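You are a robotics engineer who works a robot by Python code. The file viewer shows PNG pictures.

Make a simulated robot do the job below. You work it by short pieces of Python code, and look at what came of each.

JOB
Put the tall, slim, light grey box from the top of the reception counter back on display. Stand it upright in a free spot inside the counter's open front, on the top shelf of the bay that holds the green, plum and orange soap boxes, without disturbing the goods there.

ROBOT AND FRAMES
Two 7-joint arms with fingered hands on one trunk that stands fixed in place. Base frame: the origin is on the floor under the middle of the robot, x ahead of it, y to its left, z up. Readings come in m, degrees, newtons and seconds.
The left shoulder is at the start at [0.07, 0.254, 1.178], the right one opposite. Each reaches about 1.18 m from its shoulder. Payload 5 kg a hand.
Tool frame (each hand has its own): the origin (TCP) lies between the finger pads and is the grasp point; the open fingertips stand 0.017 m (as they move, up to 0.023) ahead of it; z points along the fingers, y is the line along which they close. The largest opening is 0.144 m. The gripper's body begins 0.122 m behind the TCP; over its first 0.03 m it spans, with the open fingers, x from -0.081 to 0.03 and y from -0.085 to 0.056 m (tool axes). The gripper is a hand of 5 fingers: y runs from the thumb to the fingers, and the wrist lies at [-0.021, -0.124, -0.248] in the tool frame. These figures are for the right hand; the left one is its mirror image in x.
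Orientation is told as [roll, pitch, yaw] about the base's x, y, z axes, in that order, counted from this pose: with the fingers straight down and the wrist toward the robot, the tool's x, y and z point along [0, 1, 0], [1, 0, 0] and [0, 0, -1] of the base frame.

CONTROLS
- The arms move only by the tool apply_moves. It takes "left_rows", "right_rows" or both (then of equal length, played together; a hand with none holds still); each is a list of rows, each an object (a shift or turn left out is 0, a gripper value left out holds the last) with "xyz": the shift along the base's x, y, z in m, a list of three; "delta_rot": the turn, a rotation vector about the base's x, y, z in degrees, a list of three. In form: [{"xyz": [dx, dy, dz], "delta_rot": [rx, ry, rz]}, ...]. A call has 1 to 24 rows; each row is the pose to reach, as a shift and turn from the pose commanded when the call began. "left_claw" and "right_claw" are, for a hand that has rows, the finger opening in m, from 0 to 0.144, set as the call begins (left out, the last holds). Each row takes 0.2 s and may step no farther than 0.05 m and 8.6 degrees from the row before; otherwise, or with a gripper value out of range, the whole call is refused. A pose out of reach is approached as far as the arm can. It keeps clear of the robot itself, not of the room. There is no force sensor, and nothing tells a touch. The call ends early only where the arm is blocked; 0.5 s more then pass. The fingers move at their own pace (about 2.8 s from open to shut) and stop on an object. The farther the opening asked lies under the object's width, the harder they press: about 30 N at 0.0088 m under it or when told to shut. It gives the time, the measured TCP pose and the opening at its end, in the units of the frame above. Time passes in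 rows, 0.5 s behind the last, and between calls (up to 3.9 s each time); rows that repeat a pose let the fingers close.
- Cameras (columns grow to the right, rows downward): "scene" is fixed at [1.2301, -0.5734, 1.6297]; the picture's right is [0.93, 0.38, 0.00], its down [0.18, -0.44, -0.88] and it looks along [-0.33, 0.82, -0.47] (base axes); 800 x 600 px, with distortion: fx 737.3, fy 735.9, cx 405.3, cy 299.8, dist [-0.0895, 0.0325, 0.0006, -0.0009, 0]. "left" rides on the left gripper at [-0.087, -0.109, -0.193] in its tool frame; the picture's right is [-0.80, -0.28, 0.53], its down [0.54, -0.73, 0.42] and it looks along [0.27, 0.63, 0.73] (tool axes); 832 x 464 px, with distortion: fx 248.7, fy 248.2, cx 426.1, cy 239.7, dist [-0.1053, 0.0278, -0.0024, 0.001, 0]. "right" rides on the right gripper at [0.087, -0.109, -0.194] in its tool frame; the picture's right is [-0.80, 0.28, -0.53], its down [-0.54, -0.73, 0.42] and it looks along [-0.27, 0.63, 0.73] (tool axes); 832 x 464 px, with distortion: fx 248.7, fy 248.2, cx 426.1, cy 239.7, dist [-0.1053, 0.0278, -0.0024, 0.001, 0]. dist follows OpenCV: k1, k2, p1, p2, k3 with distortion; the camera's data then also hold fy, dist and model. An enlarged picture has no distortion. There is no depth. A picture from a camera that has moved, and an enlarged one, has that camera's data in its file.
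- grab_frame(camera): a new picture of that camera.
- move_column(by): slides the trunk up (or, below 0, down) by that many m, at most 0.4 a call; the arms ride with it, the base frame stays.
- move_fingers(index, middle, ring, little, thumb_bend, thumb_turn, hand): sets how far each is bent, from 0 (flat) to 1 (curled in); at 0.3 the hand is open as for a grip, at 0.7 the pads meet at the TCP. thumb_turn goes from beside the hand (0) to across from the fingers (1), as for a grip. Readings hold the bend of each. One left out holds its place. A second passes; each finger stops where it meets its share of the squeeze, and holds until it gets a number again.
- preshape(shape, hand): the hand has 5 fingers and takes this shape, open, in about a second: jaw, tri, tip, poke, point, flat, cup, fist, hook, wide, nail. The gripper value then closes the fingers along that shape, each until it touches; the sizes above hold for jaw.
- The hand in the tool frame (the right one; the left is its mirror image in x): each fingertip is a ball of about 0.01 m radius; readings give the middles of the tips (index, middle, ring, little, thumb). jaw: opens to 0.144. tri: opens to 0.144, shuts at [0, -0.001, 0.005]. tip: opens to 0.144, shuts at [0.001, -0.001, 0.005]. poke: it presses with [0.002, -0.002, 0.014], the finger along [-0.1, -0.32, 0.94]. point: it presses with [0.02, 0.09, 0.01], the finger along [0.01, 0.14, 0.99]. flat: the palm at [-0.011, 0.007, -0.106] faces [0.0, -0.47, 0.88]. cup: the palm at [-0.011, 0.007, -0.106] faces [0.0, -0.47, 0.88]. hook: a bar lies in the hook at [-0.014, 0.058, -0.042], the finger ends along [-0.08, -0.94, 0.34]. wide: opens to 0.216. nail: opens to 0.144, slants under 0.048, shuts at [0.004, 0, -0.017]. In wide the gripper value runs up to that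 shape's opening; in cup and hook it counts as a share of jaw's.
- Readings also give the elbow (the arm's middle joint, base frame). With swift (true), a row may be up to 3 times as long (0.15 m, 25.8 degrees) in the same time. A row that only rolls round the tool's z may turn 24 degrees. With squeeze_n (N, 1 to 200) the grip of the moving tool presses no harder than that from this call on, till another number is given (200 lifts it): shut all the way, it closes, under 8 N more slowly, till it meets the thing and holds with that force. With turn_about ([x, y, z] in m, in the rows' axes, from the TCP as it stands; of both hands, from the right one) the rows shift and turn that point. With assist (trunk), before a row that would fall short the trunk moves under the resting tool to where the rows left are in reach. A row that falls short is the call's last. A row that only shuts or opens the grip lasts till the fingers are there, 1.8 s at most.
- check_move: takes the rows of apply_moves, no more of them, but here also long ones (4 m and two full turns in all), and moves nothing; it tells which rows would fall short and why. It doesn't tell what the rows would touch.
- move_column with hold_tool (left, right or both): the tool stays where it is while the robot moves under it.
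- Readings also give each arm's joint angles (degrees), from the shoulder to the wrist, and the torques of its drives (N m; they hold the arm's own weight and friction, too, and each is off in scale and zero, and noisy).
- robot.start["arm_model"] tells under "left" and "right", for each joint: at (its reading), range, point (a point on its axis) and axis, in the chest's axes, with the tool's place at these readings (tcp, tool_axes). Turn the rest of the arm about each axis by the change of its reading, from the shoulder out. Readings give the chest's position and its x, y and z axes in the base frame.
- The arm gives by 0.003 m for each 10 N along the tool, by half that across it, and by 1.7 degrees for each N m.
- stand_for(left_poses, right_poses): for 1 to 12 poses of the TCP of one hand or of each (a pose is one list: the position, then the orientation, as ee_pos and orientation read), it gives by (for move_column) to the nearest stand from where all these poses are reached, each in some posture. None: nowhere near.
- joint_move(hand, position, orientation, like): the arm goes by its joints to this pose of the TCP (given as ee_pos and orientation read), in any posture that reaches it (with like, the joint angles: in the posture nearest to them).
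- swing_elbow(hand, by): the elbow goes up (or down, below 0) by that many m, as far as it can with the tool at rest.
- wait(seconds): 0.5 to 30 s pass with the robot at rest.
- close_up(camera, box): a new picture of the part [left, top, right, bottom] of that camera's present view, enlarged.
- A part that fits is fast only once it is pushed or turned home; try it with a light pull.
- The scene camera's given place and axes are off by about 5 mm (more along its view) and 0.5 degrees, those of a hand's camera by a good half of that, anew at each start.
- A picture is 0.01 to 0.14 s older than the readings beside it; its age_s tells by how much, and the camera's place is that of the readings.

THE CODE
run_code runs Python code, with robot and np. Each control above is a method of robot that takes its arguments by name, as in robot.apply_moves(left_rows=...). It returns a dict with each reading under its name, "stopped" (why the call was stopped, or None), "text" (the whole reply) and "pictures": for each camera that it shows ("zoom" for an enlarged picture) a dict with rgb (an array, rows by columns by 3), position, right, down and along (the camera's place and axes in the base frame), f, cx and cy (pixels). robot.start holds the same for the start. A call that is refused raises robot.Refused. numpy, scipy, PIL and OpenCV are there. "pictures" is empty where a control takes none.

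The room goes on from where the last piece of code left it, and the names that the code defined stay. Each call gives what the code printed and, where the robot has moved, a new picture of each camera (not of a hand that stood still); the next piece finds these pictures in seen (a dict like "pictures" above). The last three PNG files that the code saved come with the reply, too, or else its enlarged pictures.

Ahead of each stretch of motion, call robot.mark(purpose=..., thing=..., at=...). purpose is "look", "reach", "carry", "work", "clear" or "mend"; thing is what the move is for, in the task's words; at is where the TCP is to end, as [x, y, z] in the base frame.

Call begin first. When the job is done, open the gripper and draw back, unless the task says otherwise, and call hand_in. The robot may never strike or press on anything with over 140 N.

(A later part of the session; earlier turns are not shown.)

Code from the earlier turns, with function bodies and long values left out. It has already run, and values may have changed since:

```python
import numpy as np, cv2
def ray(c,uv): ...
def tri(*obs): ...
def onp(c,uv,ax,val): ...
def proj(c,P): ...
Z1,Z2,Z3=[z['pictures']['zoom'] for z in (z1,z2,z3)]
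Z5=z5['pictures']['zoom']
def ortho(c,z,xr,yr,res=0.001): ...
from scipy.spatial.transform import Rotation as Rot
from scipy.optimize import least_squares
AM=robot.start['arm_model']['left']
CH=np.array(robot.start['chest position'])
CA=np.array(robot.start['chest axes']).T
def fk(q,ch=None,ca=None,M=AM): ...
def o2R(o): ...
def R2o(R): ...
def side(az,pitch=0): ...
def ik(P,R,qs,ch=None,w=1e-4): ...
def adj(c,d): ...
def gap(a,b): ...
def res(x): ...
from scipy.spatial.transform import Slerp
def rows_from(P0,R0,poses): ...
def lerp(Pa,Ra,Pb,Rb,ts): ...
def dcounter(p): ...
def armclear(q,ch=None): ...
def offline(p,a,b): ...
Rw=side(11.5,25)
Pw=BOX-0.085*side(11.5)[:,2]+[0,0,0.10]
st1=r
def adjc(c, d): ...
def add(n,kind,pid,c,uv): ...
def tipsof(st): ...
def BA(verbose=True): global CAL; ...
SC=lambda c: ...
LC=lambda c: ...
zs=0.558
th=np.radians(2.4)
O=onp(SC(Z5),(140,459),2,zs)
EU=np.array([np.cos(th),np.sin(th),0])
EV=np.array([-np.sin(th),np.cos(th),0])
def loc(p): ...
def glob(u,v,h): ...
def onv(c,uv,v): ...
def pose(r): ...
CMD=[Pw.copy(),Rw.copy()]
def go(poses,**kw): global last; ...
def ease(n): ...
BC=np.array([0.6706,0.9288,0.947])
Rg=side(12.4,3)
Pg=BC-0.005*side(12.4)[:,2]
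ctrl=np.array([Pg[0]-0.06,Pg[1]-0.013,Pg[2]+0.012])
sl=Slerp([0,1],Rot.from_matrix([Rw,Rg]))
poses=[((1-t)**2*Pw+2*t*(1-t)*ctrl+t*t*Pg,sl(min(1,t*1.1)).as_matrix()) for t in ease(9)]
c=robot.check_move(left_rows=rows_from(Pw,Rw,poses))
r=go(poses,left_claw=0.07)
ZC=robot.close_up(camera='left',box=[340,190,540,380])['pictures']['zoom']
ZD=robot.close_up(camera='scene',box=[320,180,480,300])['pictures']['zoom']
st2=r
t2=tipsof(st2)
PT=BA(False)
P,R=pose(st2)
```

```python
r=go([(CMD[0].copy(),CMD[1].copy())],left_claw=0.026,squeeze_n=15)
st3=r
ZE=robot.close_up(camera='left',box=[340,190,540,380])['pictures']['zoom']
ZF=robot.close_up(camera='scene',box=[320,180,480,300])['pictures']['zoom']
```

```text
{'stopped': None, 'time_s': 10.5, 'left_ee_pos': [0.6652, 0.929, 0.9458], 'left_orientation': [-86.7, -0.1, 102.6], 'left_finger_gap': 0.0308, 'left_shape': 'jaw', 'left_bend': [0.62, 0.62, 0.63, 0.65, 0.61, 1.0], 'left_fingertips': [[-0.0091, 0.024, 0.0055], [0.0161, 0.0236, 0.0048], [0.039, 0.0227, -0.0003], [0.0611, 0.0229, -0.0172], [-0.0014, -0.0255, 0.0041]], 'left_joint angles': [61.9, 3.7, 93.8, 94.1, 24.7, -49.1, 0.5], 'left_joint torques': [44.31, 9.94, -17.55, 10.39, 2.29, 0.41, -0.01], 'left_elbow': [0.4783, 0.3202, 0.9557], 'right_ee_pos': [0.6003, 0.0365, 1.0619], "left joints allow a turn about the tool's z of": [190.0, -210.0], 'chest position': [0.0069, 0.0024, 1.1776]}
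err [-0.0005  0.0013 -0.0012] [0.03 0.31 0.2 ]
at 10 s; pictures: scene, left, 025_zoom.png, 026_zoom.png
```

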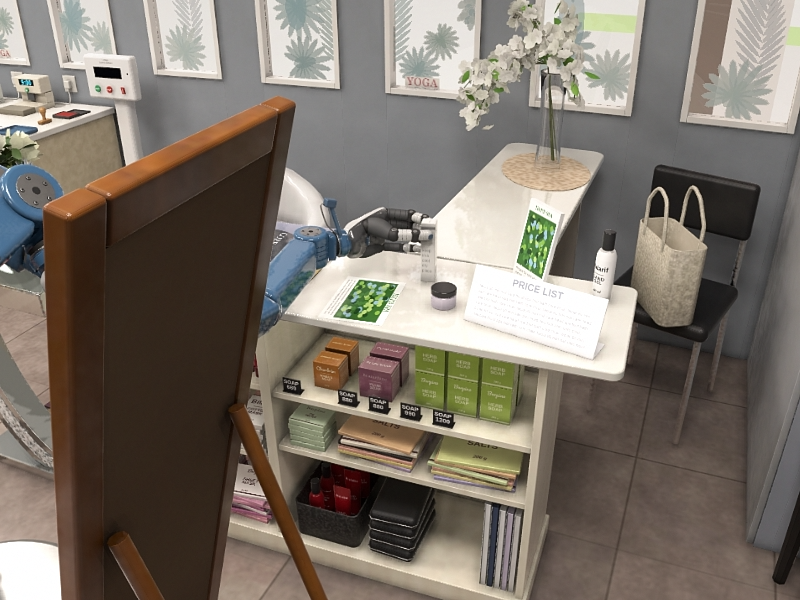

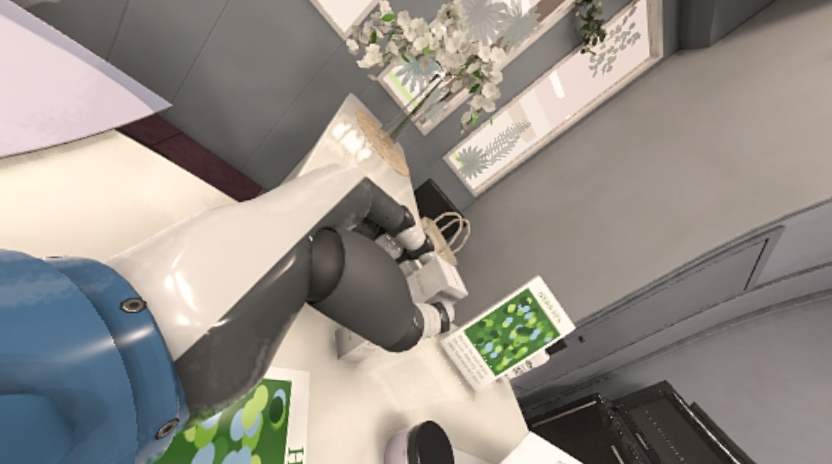

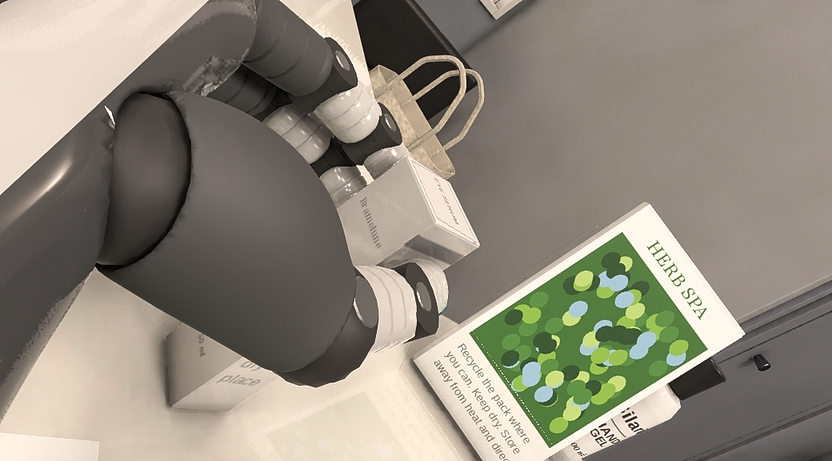

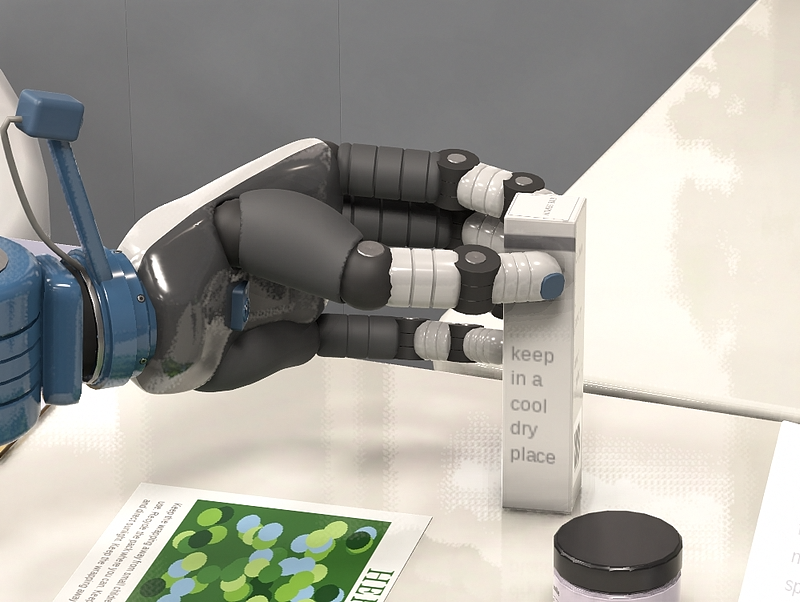

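```python
P,R=pose(st3)
for n,a,b in [('iPIP',(343,61),(456,158)),('iDIP',(388,117),(522,181)),('thMCP',(364,299),(370,248)),('thIP',(426,293),(476,256))]:
    p,e=tri((LC(ZE),a),(SC(ZF),b));print(n,((p-P)@R).round(4),e)
# how well does a least-change IK predict the arm?
q=np.array(st1['left_joint angles'])
for Pq,Rq in poses: q,e=ik(Pq,Rq,q,w=1e-3)
print(q.round(0),st3['left_joint angles'])
from scipy.interpolate import PchipInterpolator,CubicSpline
def path(W,n,pitch=3):
    W=np.array(W,float)
    d=np.maximum(np.linalg.norm(np.diff(W[:,:3],axis=0),axis=1)/0.05,np.abs(np.diff(W[:,3]))/8.6)
    s=np.r_[0,np.cumsum(d)];f=PchipInterpolator(s/s[-1],W)
    t=np.linspace(0,1,n+1)[1:];t=0.65*t+0.35*(3*t**2-2*t**3)
    return [(w[:3],side(w[3],pitch)) for w in f(t)]
AZ=92.4+25
PP=glob(0.105,-0.085,0.182);print(PP)
W=[[*CMD[0],12.4],[0.662,0.918,0.985,13],[0.635,0.78,1.0,42],[0.575,0.635,0.985,76],[0.52,0.58,0.91,97],[0.475,0.58,0.80,112],[*PP,AZ]]
carry=path(W,22)
q=np.array(st3['left_joint angles']);prev=CMD
for Pq,Rq in carry:
    q,e=ik(Pq,Rq,q,w=1e-3);pts=fk(q)[2]
    print(Pq.round(3),q.round(0),pts[3].round(2),pts[5].round(2),armclear(q)[1:],round(np.linalg.norm(Pq-prev[0]),3),round(np.degrees(Rot.from_matrix(Rq@prev[1].T).magnitude()),1));prev=(Pq,Rq)
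fin=[(glob(0.065,0.04,0.18),side(AZ,3)),(glob(0.057,0.065,0.127),side(AZ,3))]
print(robot.check_move(left_rows=rows_from(*CMD,carry+fin))['text'])
```

```text
iPIP [-0.0234  0.0487 -0.0476] [0.0, 0.0]
iDIP [-0.0195  0.0406 -0.0138] [0.0007, 0.0007]
thMCP [-0.0161 -0.0522 -0.0708] [0.0002, 0.0002]
thIP [-0.0126 -0.0388 -0.0231] [0.0004, 0.0004]
[ 62.   4.  94.  93.  25. -49.  -0.] [61.9, 3.7, 93.8, 94.1, 24.7, -49.1, 0.5]
[0.45936733 0.6039715  0.74      ]
[0.664 0.923 0.974] [ 64.   3.  93.  96.  22. -50.   2.] [0.49 0.32 0.97] [0.45 0.75 0.97] [0.237, 0.141, 0.141] 0.027 0.2
[0.661 0.915 0.987] [ 65.   2.  93.  98.  20. -50.   3.] [0.49 0.31 0.98] [0.45 0.74 0.98] [0.252, 0.154, 0.154] 0.016 0.7
[0.658 0.899 0.991] [ 66.  -1.  93. 101.  19. -47.   2.] [0.5  0.28 0.99] [0.45 0.71 0.98] [0.276, 0.159, 0.159] 0.017 2.6
[0.653 0.874 0.995] [ 67.  -6.  93. 105.  19. -42.   2.] [0.5  0.24 1.  ] [0.46 0.67 0.99] [0.317, 0.164, 0.162] 0.025 4.9
[0.648 0.844 0.998] [ 69. -13.  93. 109.  19. -32.   1.] [0.5  0.19 1.01] [0.48 0.62 0.99] [0.367, 0.17, 0.165] 0.031 6.6
[0.642 0.811 0.999] [ 70. -19.  93. 111.  19. -21.  -0.] [0.5  0.13 1.02] [0.51 0.57 0.99] [0.419, 0.189, 0.17] 0.033 7.4
[0.635 0.781 1.   ] [ 81. -23. 104. 112.  55. -16. -43.] [0.51 0.1  1.1 ] [0.53 0.52 0.99] [0.479, 0.214, 0.185] 0.032 7.0
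[0.627 0.752 0.999] [ 94. -23. 119. 111.  87. -24. -83.] [0.51 0.1  1.19] [0.55 0.48 0.99] [0.527, 0.24, 0.203] 0.03 6.3
[0.617 0.722 0.998] [ 101.  -23.  128.  111.  104.  -33. -101.] [0.51 0.1  1.24] [0.57 0.45 0.99] [0.559, 0.267, 0.225] 0.031 6.4
[0.605 0.693 0.995] [ 105.  -22.  135.  109.  115.  -42. -112.] [0.5  0.1  1.27] [0.59 0.42 0.99] [0.581, 0.292, 0.247] 0.032 6.5
[0.593 0.666 0.991] [ 108.  -22.  140.  107.  123.  -50. -118.] [0.5  0.1  1.29] [0.61 0.39 0.98] [0.595, 0.313, 0.267] 0.031 6.5
[0.579 0.641 0.987] [ 109.  -21.  144.  105.  130.  -58. -123.] [0.5  0.11 1.3 ] [0.63 0.37 0.98] [0.602, 0.329, 0.283] 0.028 6.5
[0.564 0.619 0.977] [ 109.  -20.  147.  102.  136.  -65. -125.] [0.5  0.11 1.3 ] [0.65 0.35 0.97] [0.601, 0.338, 0.293] 0.028 6.6
[0.547 0.598 0.955] [ 107.  -20.  147.   99.  144.  -70. -127.] [0.51 0.11 1.28] [0.66 0.34 0.95] [0.593, 0.339, 0.295] 0.036 6.7
[0.53  0.583 0.927] [ 104.  -19.  147.   95.  150.  -75. -128.] [0.51 0.12 1.25] [0.67 0.34 0.92] [0.576, 0.331, 0.289] 0.036 6.2
[0.514 0.58  0.9  ] [ 101.  -17.  147.   92.  154.  -78. -128.] [0.52 0.13 1.23] [0.68 0.35 0.89] [0.55, 0.314, 0.274] 0.031 5.3
[0.501 0.58  0.869] [  97.  -15.  146.   88.  158.  -81. -128.] [0.53 0.15 1.2 ] [0.68 0.37 0.86] [0.522, 0.295, 0.258] 0.033 4.7
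[0.488 0.58  0.838] [  94.  -13.  147.   84.  161.  -84. -127.] [0.53 0.17 1.18] [0.68 0.38 0.83] [0.492, 0.279, 0.245] 0.034 4.1
[0.478 0.58  0.809] [  90.  -11.  147.   81.  164.  -86. -126.] [0.53 0.19 1.15] [0.68 0.39 0.8 ] [0.466, 0.267, 0.236] 0.031 3.4
[0.47  0.583 0.783] [  87.   -9.  147.   77.  164.  -88. -126.] [0.53 0.2  1.13] [0.68 0.41 0.77] [0.44, 0.254, 0.224] 0.027 2.7
[0.464 0.593 0.76 ] [  84.   -6.  147.   73.  164.  -89. -125.] [0.53 0.22 1.1 ] [0.68 0.42 0.75] [0.413, 0.236, 0.207] 0.026 2.1
[0.459 0.604 0.74 ] [  82.   -4.  147.   70.  164.  -90. -125.] [0.53 0.24 1.08] [0.68 0.44 0.73] [0.389, 0.22, 0.191] 0.024 1.6
left hand would fall short: row 19, 20, 21, 22, 23, 24 (row 19: the arm would meet the robot's body; short by 0.014 m and 2.0 degrees; another posture of the arm reaches the last pose; with assist the robot looks for a place from which the rows are in reach)
left fingertips at the last pose, as now bent (base frame): [[0.381, 0.746, 0.694], [0.382, 0.744, 0.669], [0.386, 0.739, 0.646], [0.394, 0.723, 0.625], [0.426, 0.767, 0.686]]
at 10 s; pictures: scene
```

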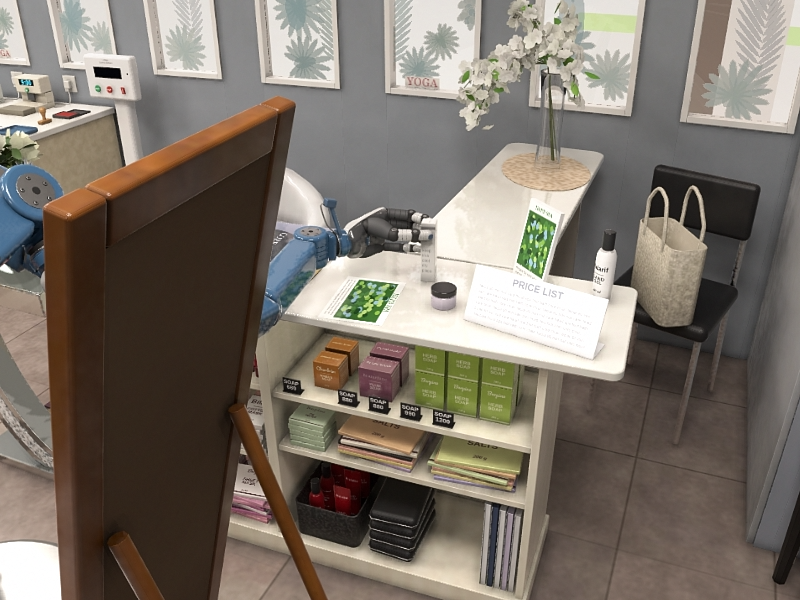

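```python
qa,_=ik(np.array([0.662,0.918,0.985]),side(13,3),np.array(st3['left_joint angles']),w=1e-3)
for like in ([25,-5,45,72,80,100,5],[35,-12,65,72,60,90,10],[48,-15,88,72,40,85,15]):
    qc,e=ik(PP,side(AZ,3),np.array(like,float));print('pre',qc.round(0),fk(qc)[2][3].round(2),e)
def sim(ps,q,show=True):
    prev=CMD;Q=[]
    for Pq,Rq in ps:
        q,e=ik(Pq,Rq,q,w=1e-3);pts=fk(q)[2];Q.append(q)
        if show: print(Pq.round(3),R2o(Rq).round(0),q.round(0),pts[3].round(2),pts[5].round(2),min(armclear(q)),round(np.linalg.norm(Pq-prev[0]),3),round(np.degrees(Rot.from_matrix(Rq@prev[1].T).magnitude()),1))
        prev=(Pq,Rq)
    return np.array(Q)
for Pb,az in [([0.60,0.59,0.98],85),([0.66,0.59,0.98],75)]:
  for like in ([25,-10,45,105,80,50,0],[38,-18,62,105,60,40,0]):
    qb,e=ik(np.array(Pb),side(az,3),np.array(like,float));print('mid',qb.round(0),fk(qb)[2][3].round(2),e)
    for t in np.linspace(0,1,6):
        p,R,pts,_=fk(qa+(qb-qa)*t);print('   ',p.round(3),R2o(R).round(0),min(armclear(qa+(qb-qa)*t)))
```

```text
pre [ 33. -12.  50.  69.  63. 115.   5.] [0.34 0.18 0.8 ] 3.151075037328471e-08
pre [ 40. -16.  64.  69.  53. 107.  10.] [0.38 0.15 0.84] 1.5628043988770554e-08
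pre [ 52. -19.  86.  69.  37.  98.  19.] [0.43 0.13 0.9 ] 1.3276149609199103e-08
mid [ 38. -23.  38.  93.  53.  85. -22.] [0.36 0.09 0.85] 3.750977398014598e-08
    [0.662 0.918 0.985] [-87.  -0. 103.] 0.152
    [0.671 0.921 1.044] [-91. -11. 120.] 0.164
    [0.67  0.88  1.085] [-97. -15. 136.] 0.18
    [0.657 0.808 1.089] [-101.  -12.  151.] 0.199
    [0.632 0.711 1.051] [-98.  -5. 164.] 0.238
    [0.6  0.59 0.98] [-87.   0. 175.] 0.318
mid [ 38. -23.  38.  93.  53.  85. -22.] [0.36 0.09 0.85] 4.1356268592064e-08
    [0.662 0.918 0.985] [-87.  -0. 103.] 0.152
    [0.671 0.921 1.044] [-91. -11. 120.] 0.164
    [0.67  0.88  1.085] [-97. -15. 136.] 0.18
    [0.657 0.808 1.089] [-101.  -12.  151.] 0.199
    [0.632 0.711 1.051] [-98.  -5. 164.] 0.238
    [0.6  0.59 0.98] [-87.   0. 175.] 0.318
mid [ 39. -23.  37.  91.  56.  78. -23.] [0.37 0.09 0.85] 3.524710120464361e-08
    [0.662 0.918 0.985] [-87.  -0. 103.] 0.152
    [0.683 0.915 1.045] [-91. -11. 118.] 0.165
    [0.695 0.871 1.086] [-97. -15. 132.] 0.182
    [0.695 0.799 1.089] [-101.  -12.  145.] 0.202
    [0.683 0.706 1.05 ] [-97.  -5. 156.] 0.244
    [0.66 0.59 0.98] [-87.   0. 165.] 0.327
mid [ 39. -23.  37.  91.  56.  78. -23.] [0.37 0.09 0.85] 3.982865095602266e-08
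    [0.662 0.918 0.985] [-87.  -0. 103.] 0.152
    [0.683 0.915 1.045] [-91. -11. 118.] 0.165
    [0.695 0.871 1.086] [-97. -15. 132.] 0.182
    [0.695 0.799 1.089] [-101.  -12.  145.] 0.202
    [0.683 0.706 1.05 ] [-97.  -5. 156.] 0.244
    [0.66 0.59 0.98] [-87.   0. 165.] 0.327
at 10 s; pictures: none, as the robot has not moved
```

```python
Pn,Rn=pose(st3)
BOXT=np.array([[sx,sy,sz] for sx in(-0.023,0.127) for sy in(-0.02,0.017) for sz in (-0.014,0.029)])
def boxclear(P,R): return float(dcounter(P+BOXT@R.T).min())
q3=np.array(st3['left_joint angles'])
PP=glob(0.115,-0.085,0.178);AZP=102
def fkc(q):
    p,R,_,_=fk(q);U,_,Vt=np.linalg.svd(R);return p,U@Vt
def jpath(Qs,n):
    Qs=np.array(Qs);f0=CubicSpline(np.r_[0,np.cumsum(np.linalg.norm(np.diff(Qs,axis=0),axis=1)**0.8)],Qs,bc_type='natural')
    ss=np.linspace(0,f0.x[-1],300);F=[fkc(f0(s)) for s in ss]
    d=[max(np.linalg.norm(b[0]-a[0])/0.05,np.degrees(Rot.from_matrix(b[1]@a[1].T).magnitude())/8.6) for a,b in zip(F,F[1:])]
    L=np.r_[0,np.cumsum(d)];t=np.linspace(0,1,n+1)[1:];t=0.75*t+0.25*(3*t**2-2*t**3)
    return [fkc(f0(np.interp(x*L[-1],L,ss))) for x in t],L[-1]
qa,_=ik(np.array([0.662,0.92,0.985]),side(14,2),q3,w=1e-3)
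qc,e=ik(PP,side(AZP,3),np.array([45,-15,75,75,45,80,15.]));print(qc.round(0),e)
for Pb,az,pit,like in [([0.58,0.62,0.96],78,-3,[40,-18,55,100,50,55,-5]),([0.58,0.62,0.96],78,-12,[40,-18,55,100,50,55,-5]),([0.56,0.61,0.95],70,-8,[40,-18,55,100,50,45,-5])]:
    qb,e=ik(np.array(Pb),side(az,pit),np.array(like,float));print('mid',qb.round(0),e)
    ps,L=jpath([q3,qa,qb,qc],22);print('len',L,[round(boxclear(*p),3) for p in ps])
    Q=sim(ps,q3,False);print(Q[1::2].round(0))
    print(robot.check_move(left_rows=rows_from(*CMD,ps+fin))['text'])
```

```text
[ 34. -23.  60.  79.  52.  93.   7.] 6.203737234823728e-08
mid [ 31. -23.  39.  99.  55.  74. -17.] 2.981423913423495e-08
len 18.76026756031855 [0.033, 0.069, 0.107, 0.146, 0.186, 0.226, 0.262, 0.284, 0.281, 0.252, 0.212, 0.168, 0.124, 0.081, 0.041, 0.002, 0.012, 0.018, 0.02, 0.011, 0.011, 0.013]
[[ 67.   1.  91.  99.  20. -47.   2.]
 [ 68.  -3.  86. 104.  22. -37.  -2.]
 [ 64.  -7.  76. 106.  28. -21.  -8.]
 [ 55. -12.  62. 108.  30.   3.  -8.]
 [ 50. -20.  55. 107.  28.  27.  -4.]
 [ 41. -23.  47. 105.  42.  47. -14.]
 [ 35. -23.  40. 102.  51.  63. -17.]
 [ 31. -23.  39.  98.  55.  76. -16.]
 [ 30. -23.  42.  92.  57.  85. -11.]
 [ 29. -21.  46.  86.  58.  92.  -4.]
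 [ 28. -19.  50.  79.  60.  98.   3.]]
left hand would fall short: row 22, 23, 24 (row 22: joint 6, 7 at its end (1 is at the shoulder); short by 0.023 m and 2.0 degrees; another posture of the arm reaches the last pose; with assist the robot looks for a place from which the rows are in reach)
left fingertips at the last pose, as now bent (base frame): [[0.381, 0.746, 0.694], [0.382, 0.744, 0.669], [0.386, 0.739, 0.646], [0.394, 0.723, 0.625], [0.426, 0.767, 0.686]]
mid [ 31. -23.  42.  95.  47.  72.  -4.] 1.7655725716702447e-08
len 18.0315432823599 [0.032, 0.066, 0.102, 0.14, 0.178, 0.213, 0.243, 0.258, 0.253, 0.228, 0.193, 0.153, 0.111, 0.07, 0.031, 0.0, 0.0, 0.0, 0.004, 0.008, 0.01, 0.013]
[[ 67.   1.  92.  99.  20. -47.   2.]
 [ 68.  -3.  86. 103.  21. -37.  -2.]
 [ 63.  -8.  76. 105.  28. -20.  -7.]
 [ 52. -12.  61. 106.  31.   5.  -5.]
 [ 45. -19.  53. 104.  28.  29.   1.]
 [ 40. -23.  48. 102.  34.  47.  -1.]
 [ 33. -23.  43.  98.  43.  63.  -4.]
 [ 30. -23.  42.  94.  48.  75.  -4.]
 [ 30. -23.  46.  89.  50.  84.  -1.]
 [ 31. -22.  51.  84.  53.  90.   2.]
 [ 31. -21.  55.  79.  56.  96.   5.]]
every row is in reach
left fingertips at the last pose, as now bent (base frame): [[0.381, 0.746, 0.694], [0.382, 0.744, 0.669], [0.386, 0.739, 0.646], [0.394, 0.723, 0.625], [0.426, 0.767, 0.686]]
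mid [ 22. -23.  34. 106.  59.  67. -13.] 3.857820011123788e-08
len 18.386402301285532 [0.032, 0.067, 0.104, 0.141, 0.18, 0.217, 0.249, 0.27, 0.271, 0.25, 0.213, 0.17, 0.126, 0.084, 0.044, 0.003, 0.006, 0.011, 0.013, 0.011, 0.009, 0.013]
[[ 67.   1.  92. 100.  21. -47.   2.]
 [ 67.  -3.  86. 104.  23. -38.  -2.]
 [ 62.  -7.  76. 108.  30. -24.  -8.]
 [ 50. -11.  61. 111.  37.  -3.  -9.]
 [ 40. -18.  50. 112.  35.  19.  -4.]
 [ 33. -23.  44. 111.  43.  36.  -7.]
 [ 25. -23.  37. 109.  54.  54. -13.]
 [ 21. -23.  34. 105.  59.  68. -13.]
 [ 21. -23.  37.  99.  60.  79. -10.]
 [ 24. -21.  42.  90.  60.  90.  -4.]
 [ 27. -18.  47.  79.  62. 100.   2.]]
left hand would fall short: row 22, 23, 24 (row 22: joint 6, 7 at its end (1 is at the shoulder); short by 0.021 m and 3.0 degrees; another posture of the arm reaches the last pose; with assist the robot looks for a place from which the rows are in reach)
left fingertips at the last pose, as now bent (base frame): [[0.381, 0.746, 0.694], [0.382, 0.744, 0.669], [0.386, 0.739, 0.646], [0.394, 0.723, 0.625], [0.426, 0.767, 0.686]]
at 10 s; pictures: scene
```

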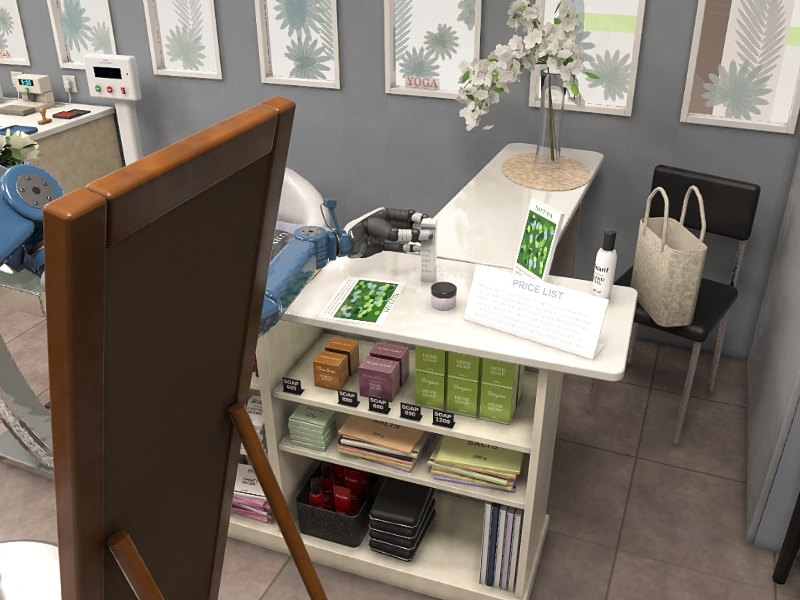

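```python
import time
PTS=np.array(AM['point']);AXS=np.array(AM['axis']);AXS/=np.linalg.norm(AXS,axis=1)[:,None]
U_,_,V_=np.linalg.svd(np.array(AM['tool_axes']).T);TA=U_@V_
U_,_,V_=np.linalg.svd(CA);CAo=U_@V_
def fkv(Q):
    n=len(Q);R=np.tile(np.eye(3),(n,1,1));t=np.zeros((n,3));pts=[];axs=[]
    for i in range(7):
        pts.append(R@PTS[i]+t);axs.append(R@AXS[i])
        Ri=Rot.from_rotvec(AXS[i][None]*np.radians(Q[:,i]-AM['at'][i])[:,None]).as_matrix()
        t=np.einsum('nij,nj->ni',R,PTS[i]-Ri@PTS[i])+t;R=R@Ri
    p=CH+(R@np.array(AM['tcp'])+t)@CAo.T
    return p,CAo@R@TA,CH+np.stack(pts,1)@CAo.T,np.stack(axs,1)@CAo.T
def sdbox(p,lo_,hi_):
    d=np.maximum(lo_-p,p-hi_);return np.linalg.norm(np.maximum(d,0),axis=-1)+np.minimum(d.max(-1),0)
def locv(p): return np.stack([(p-O)@EU,(p-O)@EV,p[...,2]-zs],-1)
BOXS=np.array([[sx,sy,sz+0.0034+0.052*(sx+0.022)] for sx in np.linspace(-0.022,0.127,7) for sy in(-0.018,0.016) for sz in (-0.017,0.017)])
def topclear(p,R): return sdbox(locv(p[:,None]+np.einsum('nij,kj->nki',R,BOXS)),np.array([-1,-0.042,0.232]),np.array([0.82,0.36,0.262]))
N=22
PP=glob(0.125,-0.065,0.175);AZP=100;RP=side(AZP,3)
qa=ik(CMD[0],CMD[1],q3,w=1e-3)[0]
def resq(x):
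    Q=np.vstack([qa,x.reshape(N,7)]);p,R,pts,ax=fkv(Q);r=[]
    Qe=np.vstack([Q[0]-0.4*(Q[1]-Q[0]),Q,Q[-1]+0.4*(Q[-1]-Q[-2])])
    r.append(np.diff(Qe,2,axis=0).ravel()*0.25);r.append(np.diff(Q,axis=0).ravel()*0.03)
    r.append(np.diff(p,2,axis=0).ravel()*120);r.append(np.diff(p,axis=0).ravel()*25)
    pm,Rm,ptm,axm=fkv((Q[1:]+Q[:-1])/2)
    J=np.concatenate([np.cross(axm,pm[:,None]-ptm),axm],2).transpose(0,2,1)
    dq=np.diff(Q,axis=0);nul=dq-np.einsum('nij,nj->ni',np.linalg.pinv(J)@J,dq);r.append(nul.ravel()*2)
    r.append((R[:,:,0]-np.array([0,0,-1.]))[:,:2].ravel()*2.5)
    need=np.minimum(0.035,0.016*np.arange(N+1))[:,None]
    r.append(np.maximum(need-topclear(p,R),0).ravel()[28:]*300)
    r.append(np.maximum(p[:,0]-0.675,0)*np.maximum(p[:,1]-0.68,0)*1500)
    r.append(np.maximum(-19-Q[:,1],0)*1.0);r.append(np.maximum(Q[:,5]-92,0)*0.7)
    r.append(np.maximum(np.linalg.norm(np.diff(p,axis=0),axis=1)-0.045,0)*1000)
    r.append(np.maximum(np.degrees(Rot.from_matrix(R[1:]@R[:-1].transpose(0,2,1)).magnitude())-7.8,0)*4)
    r.append((p[-1]-PP)*2000);r.append(Rot.from_matrix(R[-1]@RP.T).as_rotvec(degrees=True)*5)
    return np.concatenate(r)
qb,e=ik(np.array([0.6,0.6,0.96]),side(78,-8),np.array([40,-18,55,100,50,55,-5.]))
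qc,e=ik(PP,RP,np.array([45,-15,75,75,45,80,15.]))
x0=np.array([np.interp(np.arange(1,N+1),[0,15,N],[a,b,c]) for a,b,c in zip(qa,qb,qc)]).T.ravel()
t0=time.time();s=least_squares(resq,x0,max_nfev=40);print(time.time()-t0,s.cost)
Q=s.x.reshape(N,7);p,R,pts,ax=fkv(Q);carry=list(zip(p,R));carry[-1]=(PP,RP)
print(topclear(p,R).min(1).round(3))
Qs=sim(carry,q3)
print(np.abs(Qs-Q).max(1).round(0))
print(robot.check_move(left_rows=rows_from(*CMD,carry+fin))['text'])
```

```text
19.37932562828064 26.577269025548738
[0.016 0.031 0.042 0.05  0.054 0.056 0.055 0.051 0.045 0.042 0.037 0.035
 0.036 0.036 0.036 0.044 0.047 0.047 0.044 0.035 0.034 0.036]
[0.668 0.901 0.964] [-89.  -4. 107.] [ 61.  -1.  92.  97.  30. -42.  -4.] [0.48 0.28 0.95] [0.47 0.71 0.94] 0.117 0.032 6.2
[0.669 0.873 0.98 ] [-91.  -7. 112.] [ 59.  -7.  89. 100.  36. -34.  -8.] [0.47 0.24 0.94] [0.48 0.67 0.94] 0.116 0.032 6.3
[0.67  0.843 0.991] [-93. -10. 117.] [ 56. -11.  85. 102.  43. -25. -12.] [0.46 0.2  0.92] [0.5  0.63 0.93] 0.115 0.032 5.4
[0.671 0.811 0.998] [-95. -11. 120.] [ 51. -15.  79. 104.  49. -17. -16.] [0.43 0.17 0.89] [0.52 0.59 0.93] 0.118 0.032 4.0
[0.673 0.779 1.002] [-97. -13. 122.] [ 45. -17.  72. 105.  54.  -9. -17.] [0.4  0.15 0.86] [0.52 0.56 0.92] 0.123 0.032 2.6
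[0.677 0.747 1.003] [-99. -13. 122.] [ 39. -19.  65. 107.  57.  -3. -16.] [0.37 0.13 0.83] [0.53 0.53 0.92] 0.133 0.033 1.8
[0.683 0.714 1.001] [-100.  -14.  122.] [ 33. -19.  58. 108.  58.   3. -14.] [0.33 0.13 0.81] [0.54 0.5  0.91] 0.149 0.033 1.4
[0.691 0.681 0.997] [-102.  -13.  122.] [ 29. -20.  52. 108.  57.   9. -10.] [0.31 0.12 0.79] [0.54 0.46 0.9 ] 0.17 0.034 1.4
[0.698 0.649 0.991] [-103.  -12.  124.] [ 25. -21.  46. 107.  55.  16.  -6.] [0.28 0.11 0.78] [0.56 0.43 0.89] 0.195 0.034 2.3
[0.705 0.619 0.982] [-105.  -10.  126.] [ 23. -21.  41. 105.  52.  25.  -1.] [0.27 0.11 0.78] [0.58 0.4  0.88] 0.223 0.032 3.3
[0.709 0.592 0.97 ] [-108.   -7.  128.] [ 22. -21.  37. 102.  49.  34.   5.] [0.26 0.1  0.77] [0.6  0.36 0.86] 0.25 0.029 4.1
[0.71  0.571 0.955] [-110.   -5.  132.] [ 21. -21.  34.  97.  46.  43.  10.] [0.26 0.1  0.77] [0.62 0.33 0.84] 0.274 0.026 4.7
[0.706 0.556 0.935] [-111.   -3.  136.] [ 22. -22.  33.  93.  44.  52.  14.] [0.26 0.1  0.78] [0.64 0.31 0.82] 0.293 0.025 5.1
[0.697 0.551 0.91 ] [-112.   -3.  142.] [ 23. -21.  33.  87.  42.  60.  16.] [0.27 0.1  0.78] [0.65 0.3  0.79] 0.304 0.027 5.7
[0.683 0.553 0.882] [-111.   -2.  148.] [ 24. -21.  35.  82.  41.  68.  16.] [0.28 0.1  0.78] [0.67 0.3  0.77] 0.308 0.032 6.5
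[0.664 0.558 0.852] [-109.   -2.  155.] [ 26. -21.  38.  78.  41.  75.  16.] [0.29 0.11 0.79] [0.68 0.3  0.75] 0.306 0.036 7.0
[0.64  0.567 0.823] [-106.   -2.  162.] [ 28. -21.  41.  75.  42.  81.  15.] [0.3  0.11 0.79] [0.68 0.31 0.73] 0.3 0.038 7.2
[0.614 0.577 0.795] [-102.   -2.  168.] [ 29. -21.  45.  72.  44.  85.  14.] [0.31 0.11 0.8 ] [0.68 0.32 0.72] 0.291 0.04 7.3
[0.584 0.588 0.771] [-99.  -2. 173.] [ 30. -20.  48.  72.  46.  88.  12.] [0.31 0.11 0.8 ] [0.68 0.33 0.71] 0.278 0.04 7.1
[0.551 0.6   0.752] [-95.  -2. 179.] [ 31. -21.  51.  72.  48.  90.  10.] [0.32 0.12 0.8 ] [0.67 0.35 0.71] 0.262 0.04 7.0
[0.515 0.612 0.738] [ -90.   -1. -176.] [ 32. -21.  55.  75.  51.  91.   8.] [0.32 0.12 0.81] [0.66 0.37 0.71] 0.242 0.04 6.9
[0.479 0.625 0.733] [ -87.    0. -170.] [ 33. -21.  58.  78.  54.  92.   6.] [0.33 0.12 0.81] [0.64 0.4  0.72] 0.218 0.04 6.8
[0. 1. 1. 2. 4. 6. 7. 7. 6. 5. 5. 4. 4. 4. 3. 3. 3. 3. 3. 3. 3. 3.]
left hand would fall short: row 13, 14, 15, 16, 17, 18, 19, 20, 21, 22, 23, 24 (row 13: joint 7 at its end (1 is at the shoulder); short by 0.018 m and 4.0 degrees; another posture of the arm reaches the last pose; with assist the robot looks for a place from which the rows are in reach)
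left fingertips at the last pose, as now bent (base frame): [[0.381, 0.746, 0.694], [0.382, 0.744, 0.669], [0.386, 0.739, 0.646], [0.394, 0.723, 0.625], [0.426, 0.767, 0.686]]
at 10 s; pictures: scene
```

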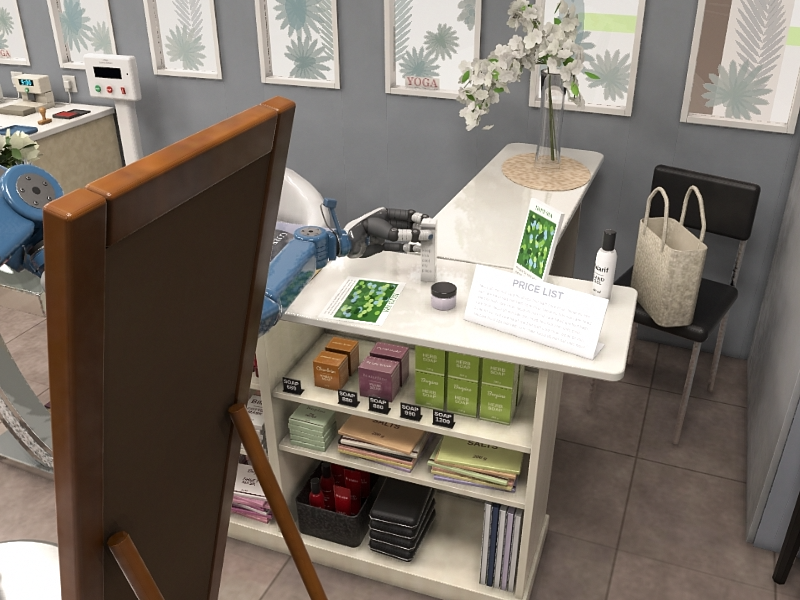

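```python
PL=np.array([0.660,0.905,1.0]);RL=side(15,3)
qL=ik(PL,RL,q3,w=1e-3)[0];print(qL.round(0))
def manifold(P,R,seeds):
    out=[]
    for sd in seeds:
        q,e=ik(np.array(P),R,np.array(sd,float))
        if e<1e-4 and q[5]>0 and not any(np.abs(q-o).max()<3 for o in out): out.append(q)
    return out
seeds=[[10,-5,15,90,90,80,-10],[20,-12,30,90,70,80,-5],[30,-18,45,90,55,75,0],[45,-22,65,90,40,65,10],[65,-22,95,90,10,55,30],[85,-20,125,90,-30,60,60]]
for P,az,pit in [([0.66,0.58,0.93],70,-8),([0.68,0.58,0.90],75,0),([0.62,0.59,0.86],80,0),([0.60,0.60,0.76],90,3),([0.72,0.59,0.93],80,3),([0.66,0.72,1.0],85,3)]:
    print(P,az,pit)
    for q in manifold(P,side(az,pit),seeds):
        Q=qL+(q-qL)*np.linspace(0,1,60)[:,None];p,R,pts,_=fkv(Q)
        print('  ',q.round(0),pts[-1,3].round(2),'clear',topclear(p,R).min().round(3),'dev',round(max(offline(a,PL,np.array(P)) for a in p),3),'xmax',p[:,0].max().round(2),'zmax',p[:,2].max().round(2),'tilt',np.degrees(np.arccos(-R[:,2,0])).max().round(0))
```

```text
[ 67.   0.  93. 100.  18. -49.   3.]
[0.66, 0.58, 0.93] 70 -8
   [ 23.  -4.  12.  88.  73.  93. -16.] [0.28 0.23 0.76] clear 0.014 dev 0.193 xmax 0.69 zmax 1.18 tilt 27.0
   [ 26. -15.  24.  88.  62.  82. -11.] [0.3  0.15 0.78] clear 0.01 dev 0.136 xmax 0.7 zmax 1.12 tilt 22.0
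   [ 32. -23.  37.  88.  50.  73.  -5.] [0.32 0.09 0.82] clear 0.006 dev 0.092 xmax 0.71 zmax 1.07 tilt 16.0
   [ 97. -23. 143.  88. -48.  71.  63.] [0.51 0.09 1.2 ] clear -0.015 dev 0.198 xmax 0.66 zmax 1.0 tilt 24.0
[0.68, 0.58, 0.9] 75 0
   [ 29.  -6.  14.  81.  75.  98. -17.] [0.32 0.22 0.78] clear 0.002 dev 0.178 xmax 0.71 zmax 1.17 tilt 23.0
   [ 31. -13.  24.  81.  66.  90. -15.] [0.33 0.16 0.8 ] clear -0.002 dev 0.138 xmax 0.71 zmax 1.12 tilt 19.0
   [ 38. -23.  41.  81.  51.  79.  -8.] [0.36 0.09 0.85] clear -0.011 dev 0.088 xmax 0.72 zmax 1.05 tilt 12.0
   [ 94. -23. 139.  81. -35.  71.  49.] [0.51 0.09 1.18] clear -0.015 dev 0.178 xmax 0.68 zmax 1.0 tilt 23.0
[0.62, 0.59, 0.86] 80 0
   [ 23.  -6.  16.  84.  75. 101. -15.] [0.29 0.21 0.76] clear -0.013 dev 0.149 xmax 0.67 zmax 1.15 tilt 23.0
   [ 27. -16.  29.  84.  64.  90. -11.] [0.31 0.15 0.79] clear -0.014 dev 0.1 xmax 0.68 zmax 1.09 tilt 17.0
   [ 33. -23.  42.  84.  53.  82.  -6.] [0.33 0.09 0.82] clear -0.015 dev 0.065 xmax 0.69 zmax 1.04 tilt 12.0
   [ 90. -23. 138.  84. -31.  70.  51.] [0.51 0.09 1.15] clear -0.015 dev 0.172 xmax 0.66 zmax 1.0 tilt 23.0
[0.6, 0.6, 0.76] 90 3
   [ 27.  -4.  21.  68.  79. 110.  -3.] [0.31 0.23 0.77] clear -0.015 dev 0.107 xmax 0.69 zmax 1.1 tilt 18.0
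   [ 33. -15.  41.  68.  62.  97.   2.] [0.34 0.16 0.81] clear -0.015 dev 0.046 xmax 0.7 zmax 1.03 tilt 10.0
   [ 36. -18.  49.  68.  55.  93.   4.] [0.36 0.13 0.83] clear -0.015 dev 0.043 xmax 0.7 zmax 1.01 tilt 7.0
   [ 44. -23.  66.  68.  41.  86.  11.] [0.39 0.1  0.87] clear -0.015 dev 0.058 xmax 0.7 zmax 1.0 tilt 3.0
   [ 69. -23. 114.  68.   1.  77.  34.] [0.48 0.1  1.01] clear -0.015 dev 0.129 xmax 0.66 zmax 1.0 tilt 16.0
   [ 80. -16. 137.  68. -21.  79.  48.] [0.52 0.15 1.07] clear -0.015 dev 0.18 xmax 0.66 zmax 1.0 tilt 22.0
[0.72, 0.59, 0.93] 80 3
   [ 38.  -4.  15.  71.  75. 104. -18.] [0.39 0.23 0.83] clear 0.016 dev 0.19 xmax 0.74 zmax 1.18 tilt 21.0
   [ 41. -12.  29.  71.  63.  95. -15.] [0.4  0.17 0.85] clear 0.01 dev 0.141 xmax 0.74 zmax 1.12 tilt 16.0
   [ 47. -19.  43.  71.  51.  87. -10.] [0.42 0.12 0.89] clear 0.004 dev 0.101 xmax 0.75 zmax 1.07 tilt 10.0
   [ 52. -23.  54.  71.  42.  82.  -6.] [0.43 0.1  0.92] clear -0.0 dev 0.081 xmax 0.75 zmax 1.03 tilt 6.0
   [ 90. -23. 126.  71. -21.  75.  33.] [0.51 0.1  1.16] clear -0.015 dev 0.146 xmax 0.72 zmax 1.0 tilt 19.0
   [ 93. -21. 133.  71. -27.  77.  36.] [0.52 0.11 1.18] clear -0.015 dev 0.165 xmax 0.72 zmax 1.0 tilt 21.0
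[0.66, 0.72, 1.0] 85 3
   [ 39.   5.  21.  78.  78.  99. -27.] [0.39 0.3  0.84] clear 0.052 dev 0.21 xmax 0.66 zmax 1.21 tilt 22.0
   [ 44.  -4.  34.  78.  66.  89. -24.] [0.41 0.24 0.86] clear 0.052 dev 0.153 xmax 0.66 zmax 1.15 tilt 18.0
   [ 50. -11.  47.  78.  53.  80. -19.] [0.44 0.19 0.9 ] clear 0.052 dev 0.103 xmax 0.68 zmax 1.1 tilt 12.0
   [ 60. -18.  66.  78.  36.  71.  -9.] [0.47 0.14 0.96] clear 0.052 dev 0.051 xmax 0.69 zmax 1.04 tilt 5.0
   [ 79. -21.  96.  78.   5.  64.  10.] [0.51 0.12 1.09] clear 0.011 dev 0.043 xmax 0.68 zmax 1.0 tilt 7.0
   [ 98. -13. 129.  78. -30.  69.  34.] [0.53 0.18 1.22] clear -0.015 dev 0.132 xmax 0.66 zmax 1.0 tilt 19.0
at 10 s; pictures: none, as the robot has not moved
```

```python
PM=np.array([0.65,0.615,1.0]);RM=side(70,-3)
for q in manifold(PM,RM,seeds+[[25,-15,25,90,62,78,-15]]):
    Q=qL+(q-qL)*np.linspace(0,1,60)[:,None];p,R,pts,_=fkv(Q)
    print('  ',q.round(0),pts[-1,3].round(2),'clear',topclear(p,R).min().round(3),'dev',round(max(offline(a,PL,PM) for a in p),3),'xmax',p[:,0].max().round(2),'zmax',p[:,2].max().round(2),min(min(armclear(a)) for a in Q[::4]))
robot.mark(purpose='carry',thing='tall, slim, light grey box',at=[float(a) for a in glob(0.057,0.064,0.127)])
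Pa=CMD[0].copy()
r=go([(Pa+[0,0,0.010],side(12.4,3)),(Pa+[-0.001,-0.004,0.028],side(12.8,3)),(Pa+[-0.003,-0.013,0.045],side(14,3)),(PL,RL)])
st4=r
ZG=robot.close_up(camera='left',box=[310,190,510,380])['pictures']['zoom']
ZI=robot.close_up(camera='scene',box=[320,170,480,290])['pictures']['zoom']
```

```text
[ 26.  -4.  14.  96.  77.  89. -29.] [0.31 0.23 0.77] clear 0.052 dev 0.219 xmax 0.66 zmax 1.22 0.167
   [ 30. -14.  26.  96.  66.  77. -25.] [0.33 0.15 0.8 ] clear 0.052 dev 0.158 xmax 0.66 zmax 1.16 0.167
   [ 36. -23.  38.  96.  55.  67. -20.] [0.35 0.09 0.84] clear 0.052 dev 0.11 xmax 0.68 zmax 1.11 0.167
   [106. -23. 142.  96. -50.  63.  57.] [0.5  0.09 1.27] clear -0.015 dev 0.175 xmax 0.66 zmax 1.0 0.089
{'stopped': None, 'time_s': 11.8, 'left_ee_pos': [0.6598, 0.9063, 0.9995], 'left_orientation': [-86.8, 0.1, 104.9], 'left_finger_gap': 0.0302, 'left_shape': 'jaw', 'left_bend': [0.62, 0.63, 0.63, 0.65, 0.61, 1.0], 'left_fingertips': [[-0.0081, 0.0236, 0.0061], [0.0161, 0.0236, 0.0048], [0.039, 0.0227, -0.0003], [0.0611, 0.0229, -0.0172], [-0.0014, -0.0255, 0.0041]], 'left_joint angles': [67.2, 0.2, 92.6, 101.2, 18.1, -49.8, 2.9], 'left_joint torques': [46.82, 6.57, -19.56, 8.24, 2.55, 0.63, 0.07], 'left_elbow': [0.5007, 0.2902, 0.9972], 'right_ee_pos': [0.6004, 0.0366, 1.0619], "left joints allow a turn about the tool's z of": [220.0, -220.0], 'chest position': [0.007, 0.002, 1.1778]}
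err [-0.0002  0.0013 -0.0005] [-0.15  0.17 -0.1 ]
at 12 s; pictures: scene, left, 037_zoom.png, 038_zoom.png
```

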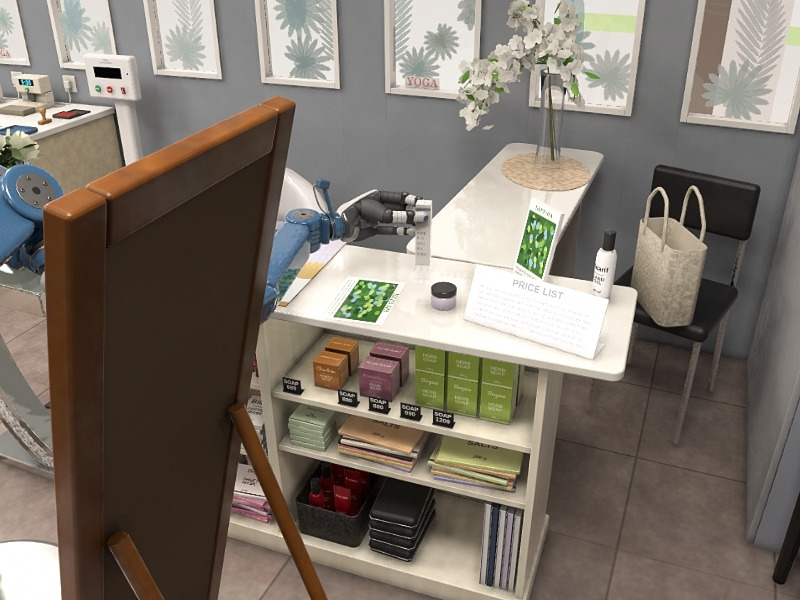

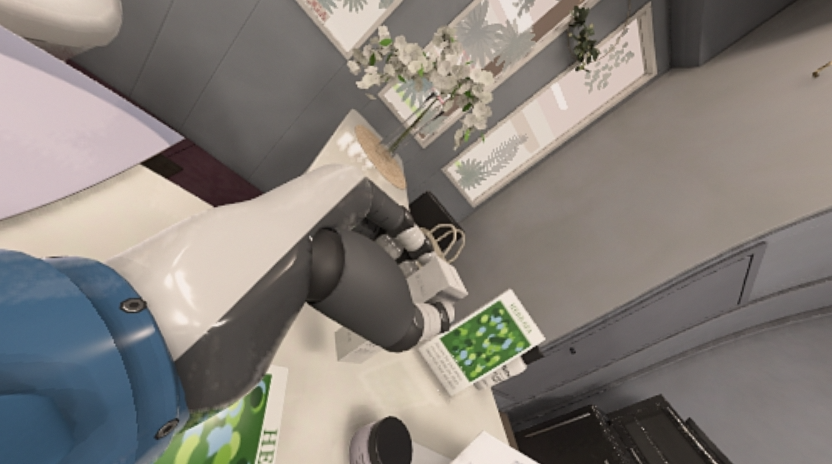

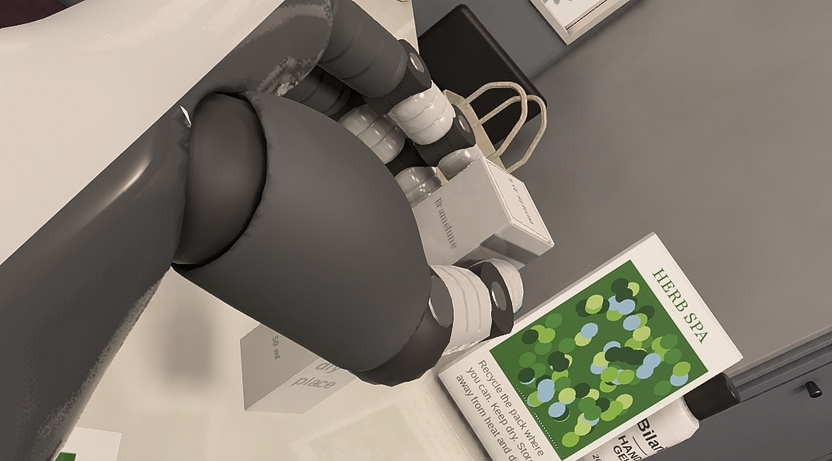

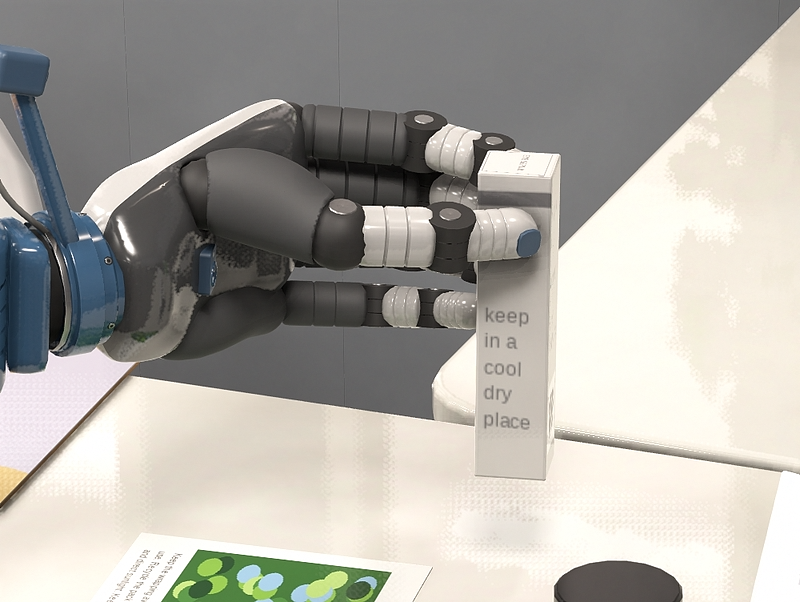

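```python
P,R=pose(st4)
W_,D_,H_=0.0337,0.0325,0.149
# box frame: x from FL to FR, y from F to B, z up; origin at the middle of its base
COR={'FL':[-W_/2,-D_/2,H_],'FR':[W_/2,-D_/2,H_],'BR':[W_/2,D_/2,H_],'BL':[-W_/2,D_/2,H_],'FLb':[-W_/2,-D_/2,0],'FRb':[W_/2,-D_/2,0],'BLb':[-W_/2,D_/2,0],'BRb':[W_/2,D_/2,0]}
def fitbox(obs,p0,yaw0):
    def f(x):
        Rb=Rot.from_rotvec(x[3:]).as_matrix()@Rot.from_euler('z',yaw0,degrees=True).as_matrix()
        return np.concatenate([proj(c,x[:3]+Rb@COR[n])[0]-uv for c,n,uv in obs])
    s=least_squares(f,np.r_[p0,0,0,0]);Rb=Rot.from_rotvec(s.x[3:]).as_matrix()@Rot.from_euler('z',yaw0,degrees=True).as_matrix()
    print('res',s.fun.round(1));return s.x[:3],Rb
obs=[(LC(ZG),n,uv) for n,uv in [('FL',(510,222)),('FR',(554,244)),('BR',(526,183)),('BL',(483,156)),('FLb',(244,411)),('BLb',(239,339))]]+[(SC(ZI),n,uv) for n,uv in [('FL',(478,173)),('FR',(552,177)),('BR',(561,154)),('BL',(488,151)),('FLb',(475,475)),('FRb',(545,479))]]
pb,Rb=fitbox(obs,P-[0,0,0.127],15)
pbT,RbT=(pb-P)@R,R.T@Rb
print(pb.round(4),Rot.from_matrix(Rb).as_euler('xyz',degrees=True).round(1),pbT.round(4),RbT.round(3))
r=robot.joint_move(hand='left',position=[float(a) for a in PM],orientation=[float(a) for a in R2o(RM)],like=[31.,-16.,28.,96.,64.,75.,-24.])
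CMD[0],CMD[1]=PM.copy(),RM.copy();st5=r
print(r['text'])
```

```text
res [ 1.5 -0.1  0.   1.1 -2.9  1.  -1.7  0.6  1.4 -1.3  1.7  0.4  0.5 -0.6
 -0.2 -0.5 -0.7  0.9  0.2 -0.1 -1.2 -1.  -0.5 -0.2]
[0.6648 0.9021 0.8736] [-3.1  0.3 13.6] [ 0.1255 -0.0051  0.0108] [[-0.05   0.051 -0.997]
 [-0.023  0.998  0.053]
 [ 0.998  0.026 -0.049]]
Traceback (most recent call last):
  File "code23", line 16, in <module>
    r=robot.joint_move(hand='left',position=[float(a) for a in PM],orientation=[float(a) for a in R2o(RM)],like=[31.,-16.,28.,96.,64.,75.,-24.])
Refused: it found no way there; nothing moved
at 12 s; pictures: scene
```

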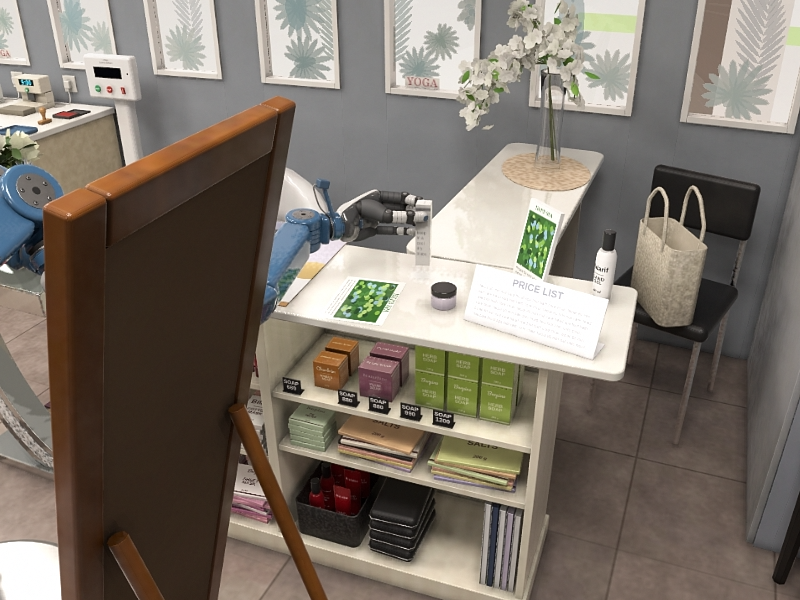

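```python
PM=np.array([0.655,0.71,1.01]);RM=side(80,3)
for q in manifold(PM,RM,seeds):
    Q=qL+(q-qL)*np.linspace(0,1,60)[:,None];p,R,pts,_=fkv(Q)
    print('  ',q.round(0),pts[-1,3].round(2),'clear',topclear(p,R).min().round(3),'dev',round(max(offline(a,PL,PM) for a in p),3),'xmax',p[:,0].max().round(2),'zmax',p[:,2].max().round(2),min(min(armclear(a)) for a in Q[::4]))
ql,e=ik(PM,RM,np.array([48,-13,48,82,52,75,-20.]));print(ql.round(1))
r=robot.joint_move(hand='left',position=[float(a) for a in PM],orientation=[float(a) for a in R2o(RM)],like=[float(a) for a in ql])
CMD[0],CMD[1]=PM.copy(),RM.copy();st5=r
print(r['text'])
```

```text
[ 36.   3.  20.  85.  80.  94. -31.] [0.37 0.29 0.82] clear 0.052 dev 0.219 xmax 0.66 zmax 1.22 0.167
   [ 41.  -6.  33.  85.  68.  83. -28.] [0.4  0.22 0.84] clear 0.052 dev 0.16 xmax 0.66 zmax 1.16 0.167
   [ 48. -14.  47.  85.  55.  73. -22.] [0.43 0.16 0.89] clear 0.052 dev 0.108 xmax 0.67 zmax 1.11 0.167
   [ 59. -22.  66.  85.  37.  63. -12.] [0.46 0.11 0.96] clear 0.052 dev 0.053 xmax 0.69 zmax 1.05 0.167
   [ 88. -23. 110.  85. -11.  56.  21.] [0.51 0.1  1.15] clear -0.015 dev 0.069 xmax 0.67 zmax 1.01 0.134
   [100. -17. 129.  85. -33.  62.  36.] [0.52 0.14 1.23] clear -0.015 dev 0.123 xmax 0.66 zmax 1.01 0.112
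[ 48.3 -15.1  47.8  84.9  53.9  72.3 -21.9]
Traceback (most recent call last):
  File "code24", line 7, in <module>
    r=robot.joint_move(hand='left',position=[float(a) for a in PM],orientation=[float(a) for a in R2o(RM)],like=[float(a) for a in ql])
Refused: it found no way there; nothing moved
at 12 s; pictures: scene
```

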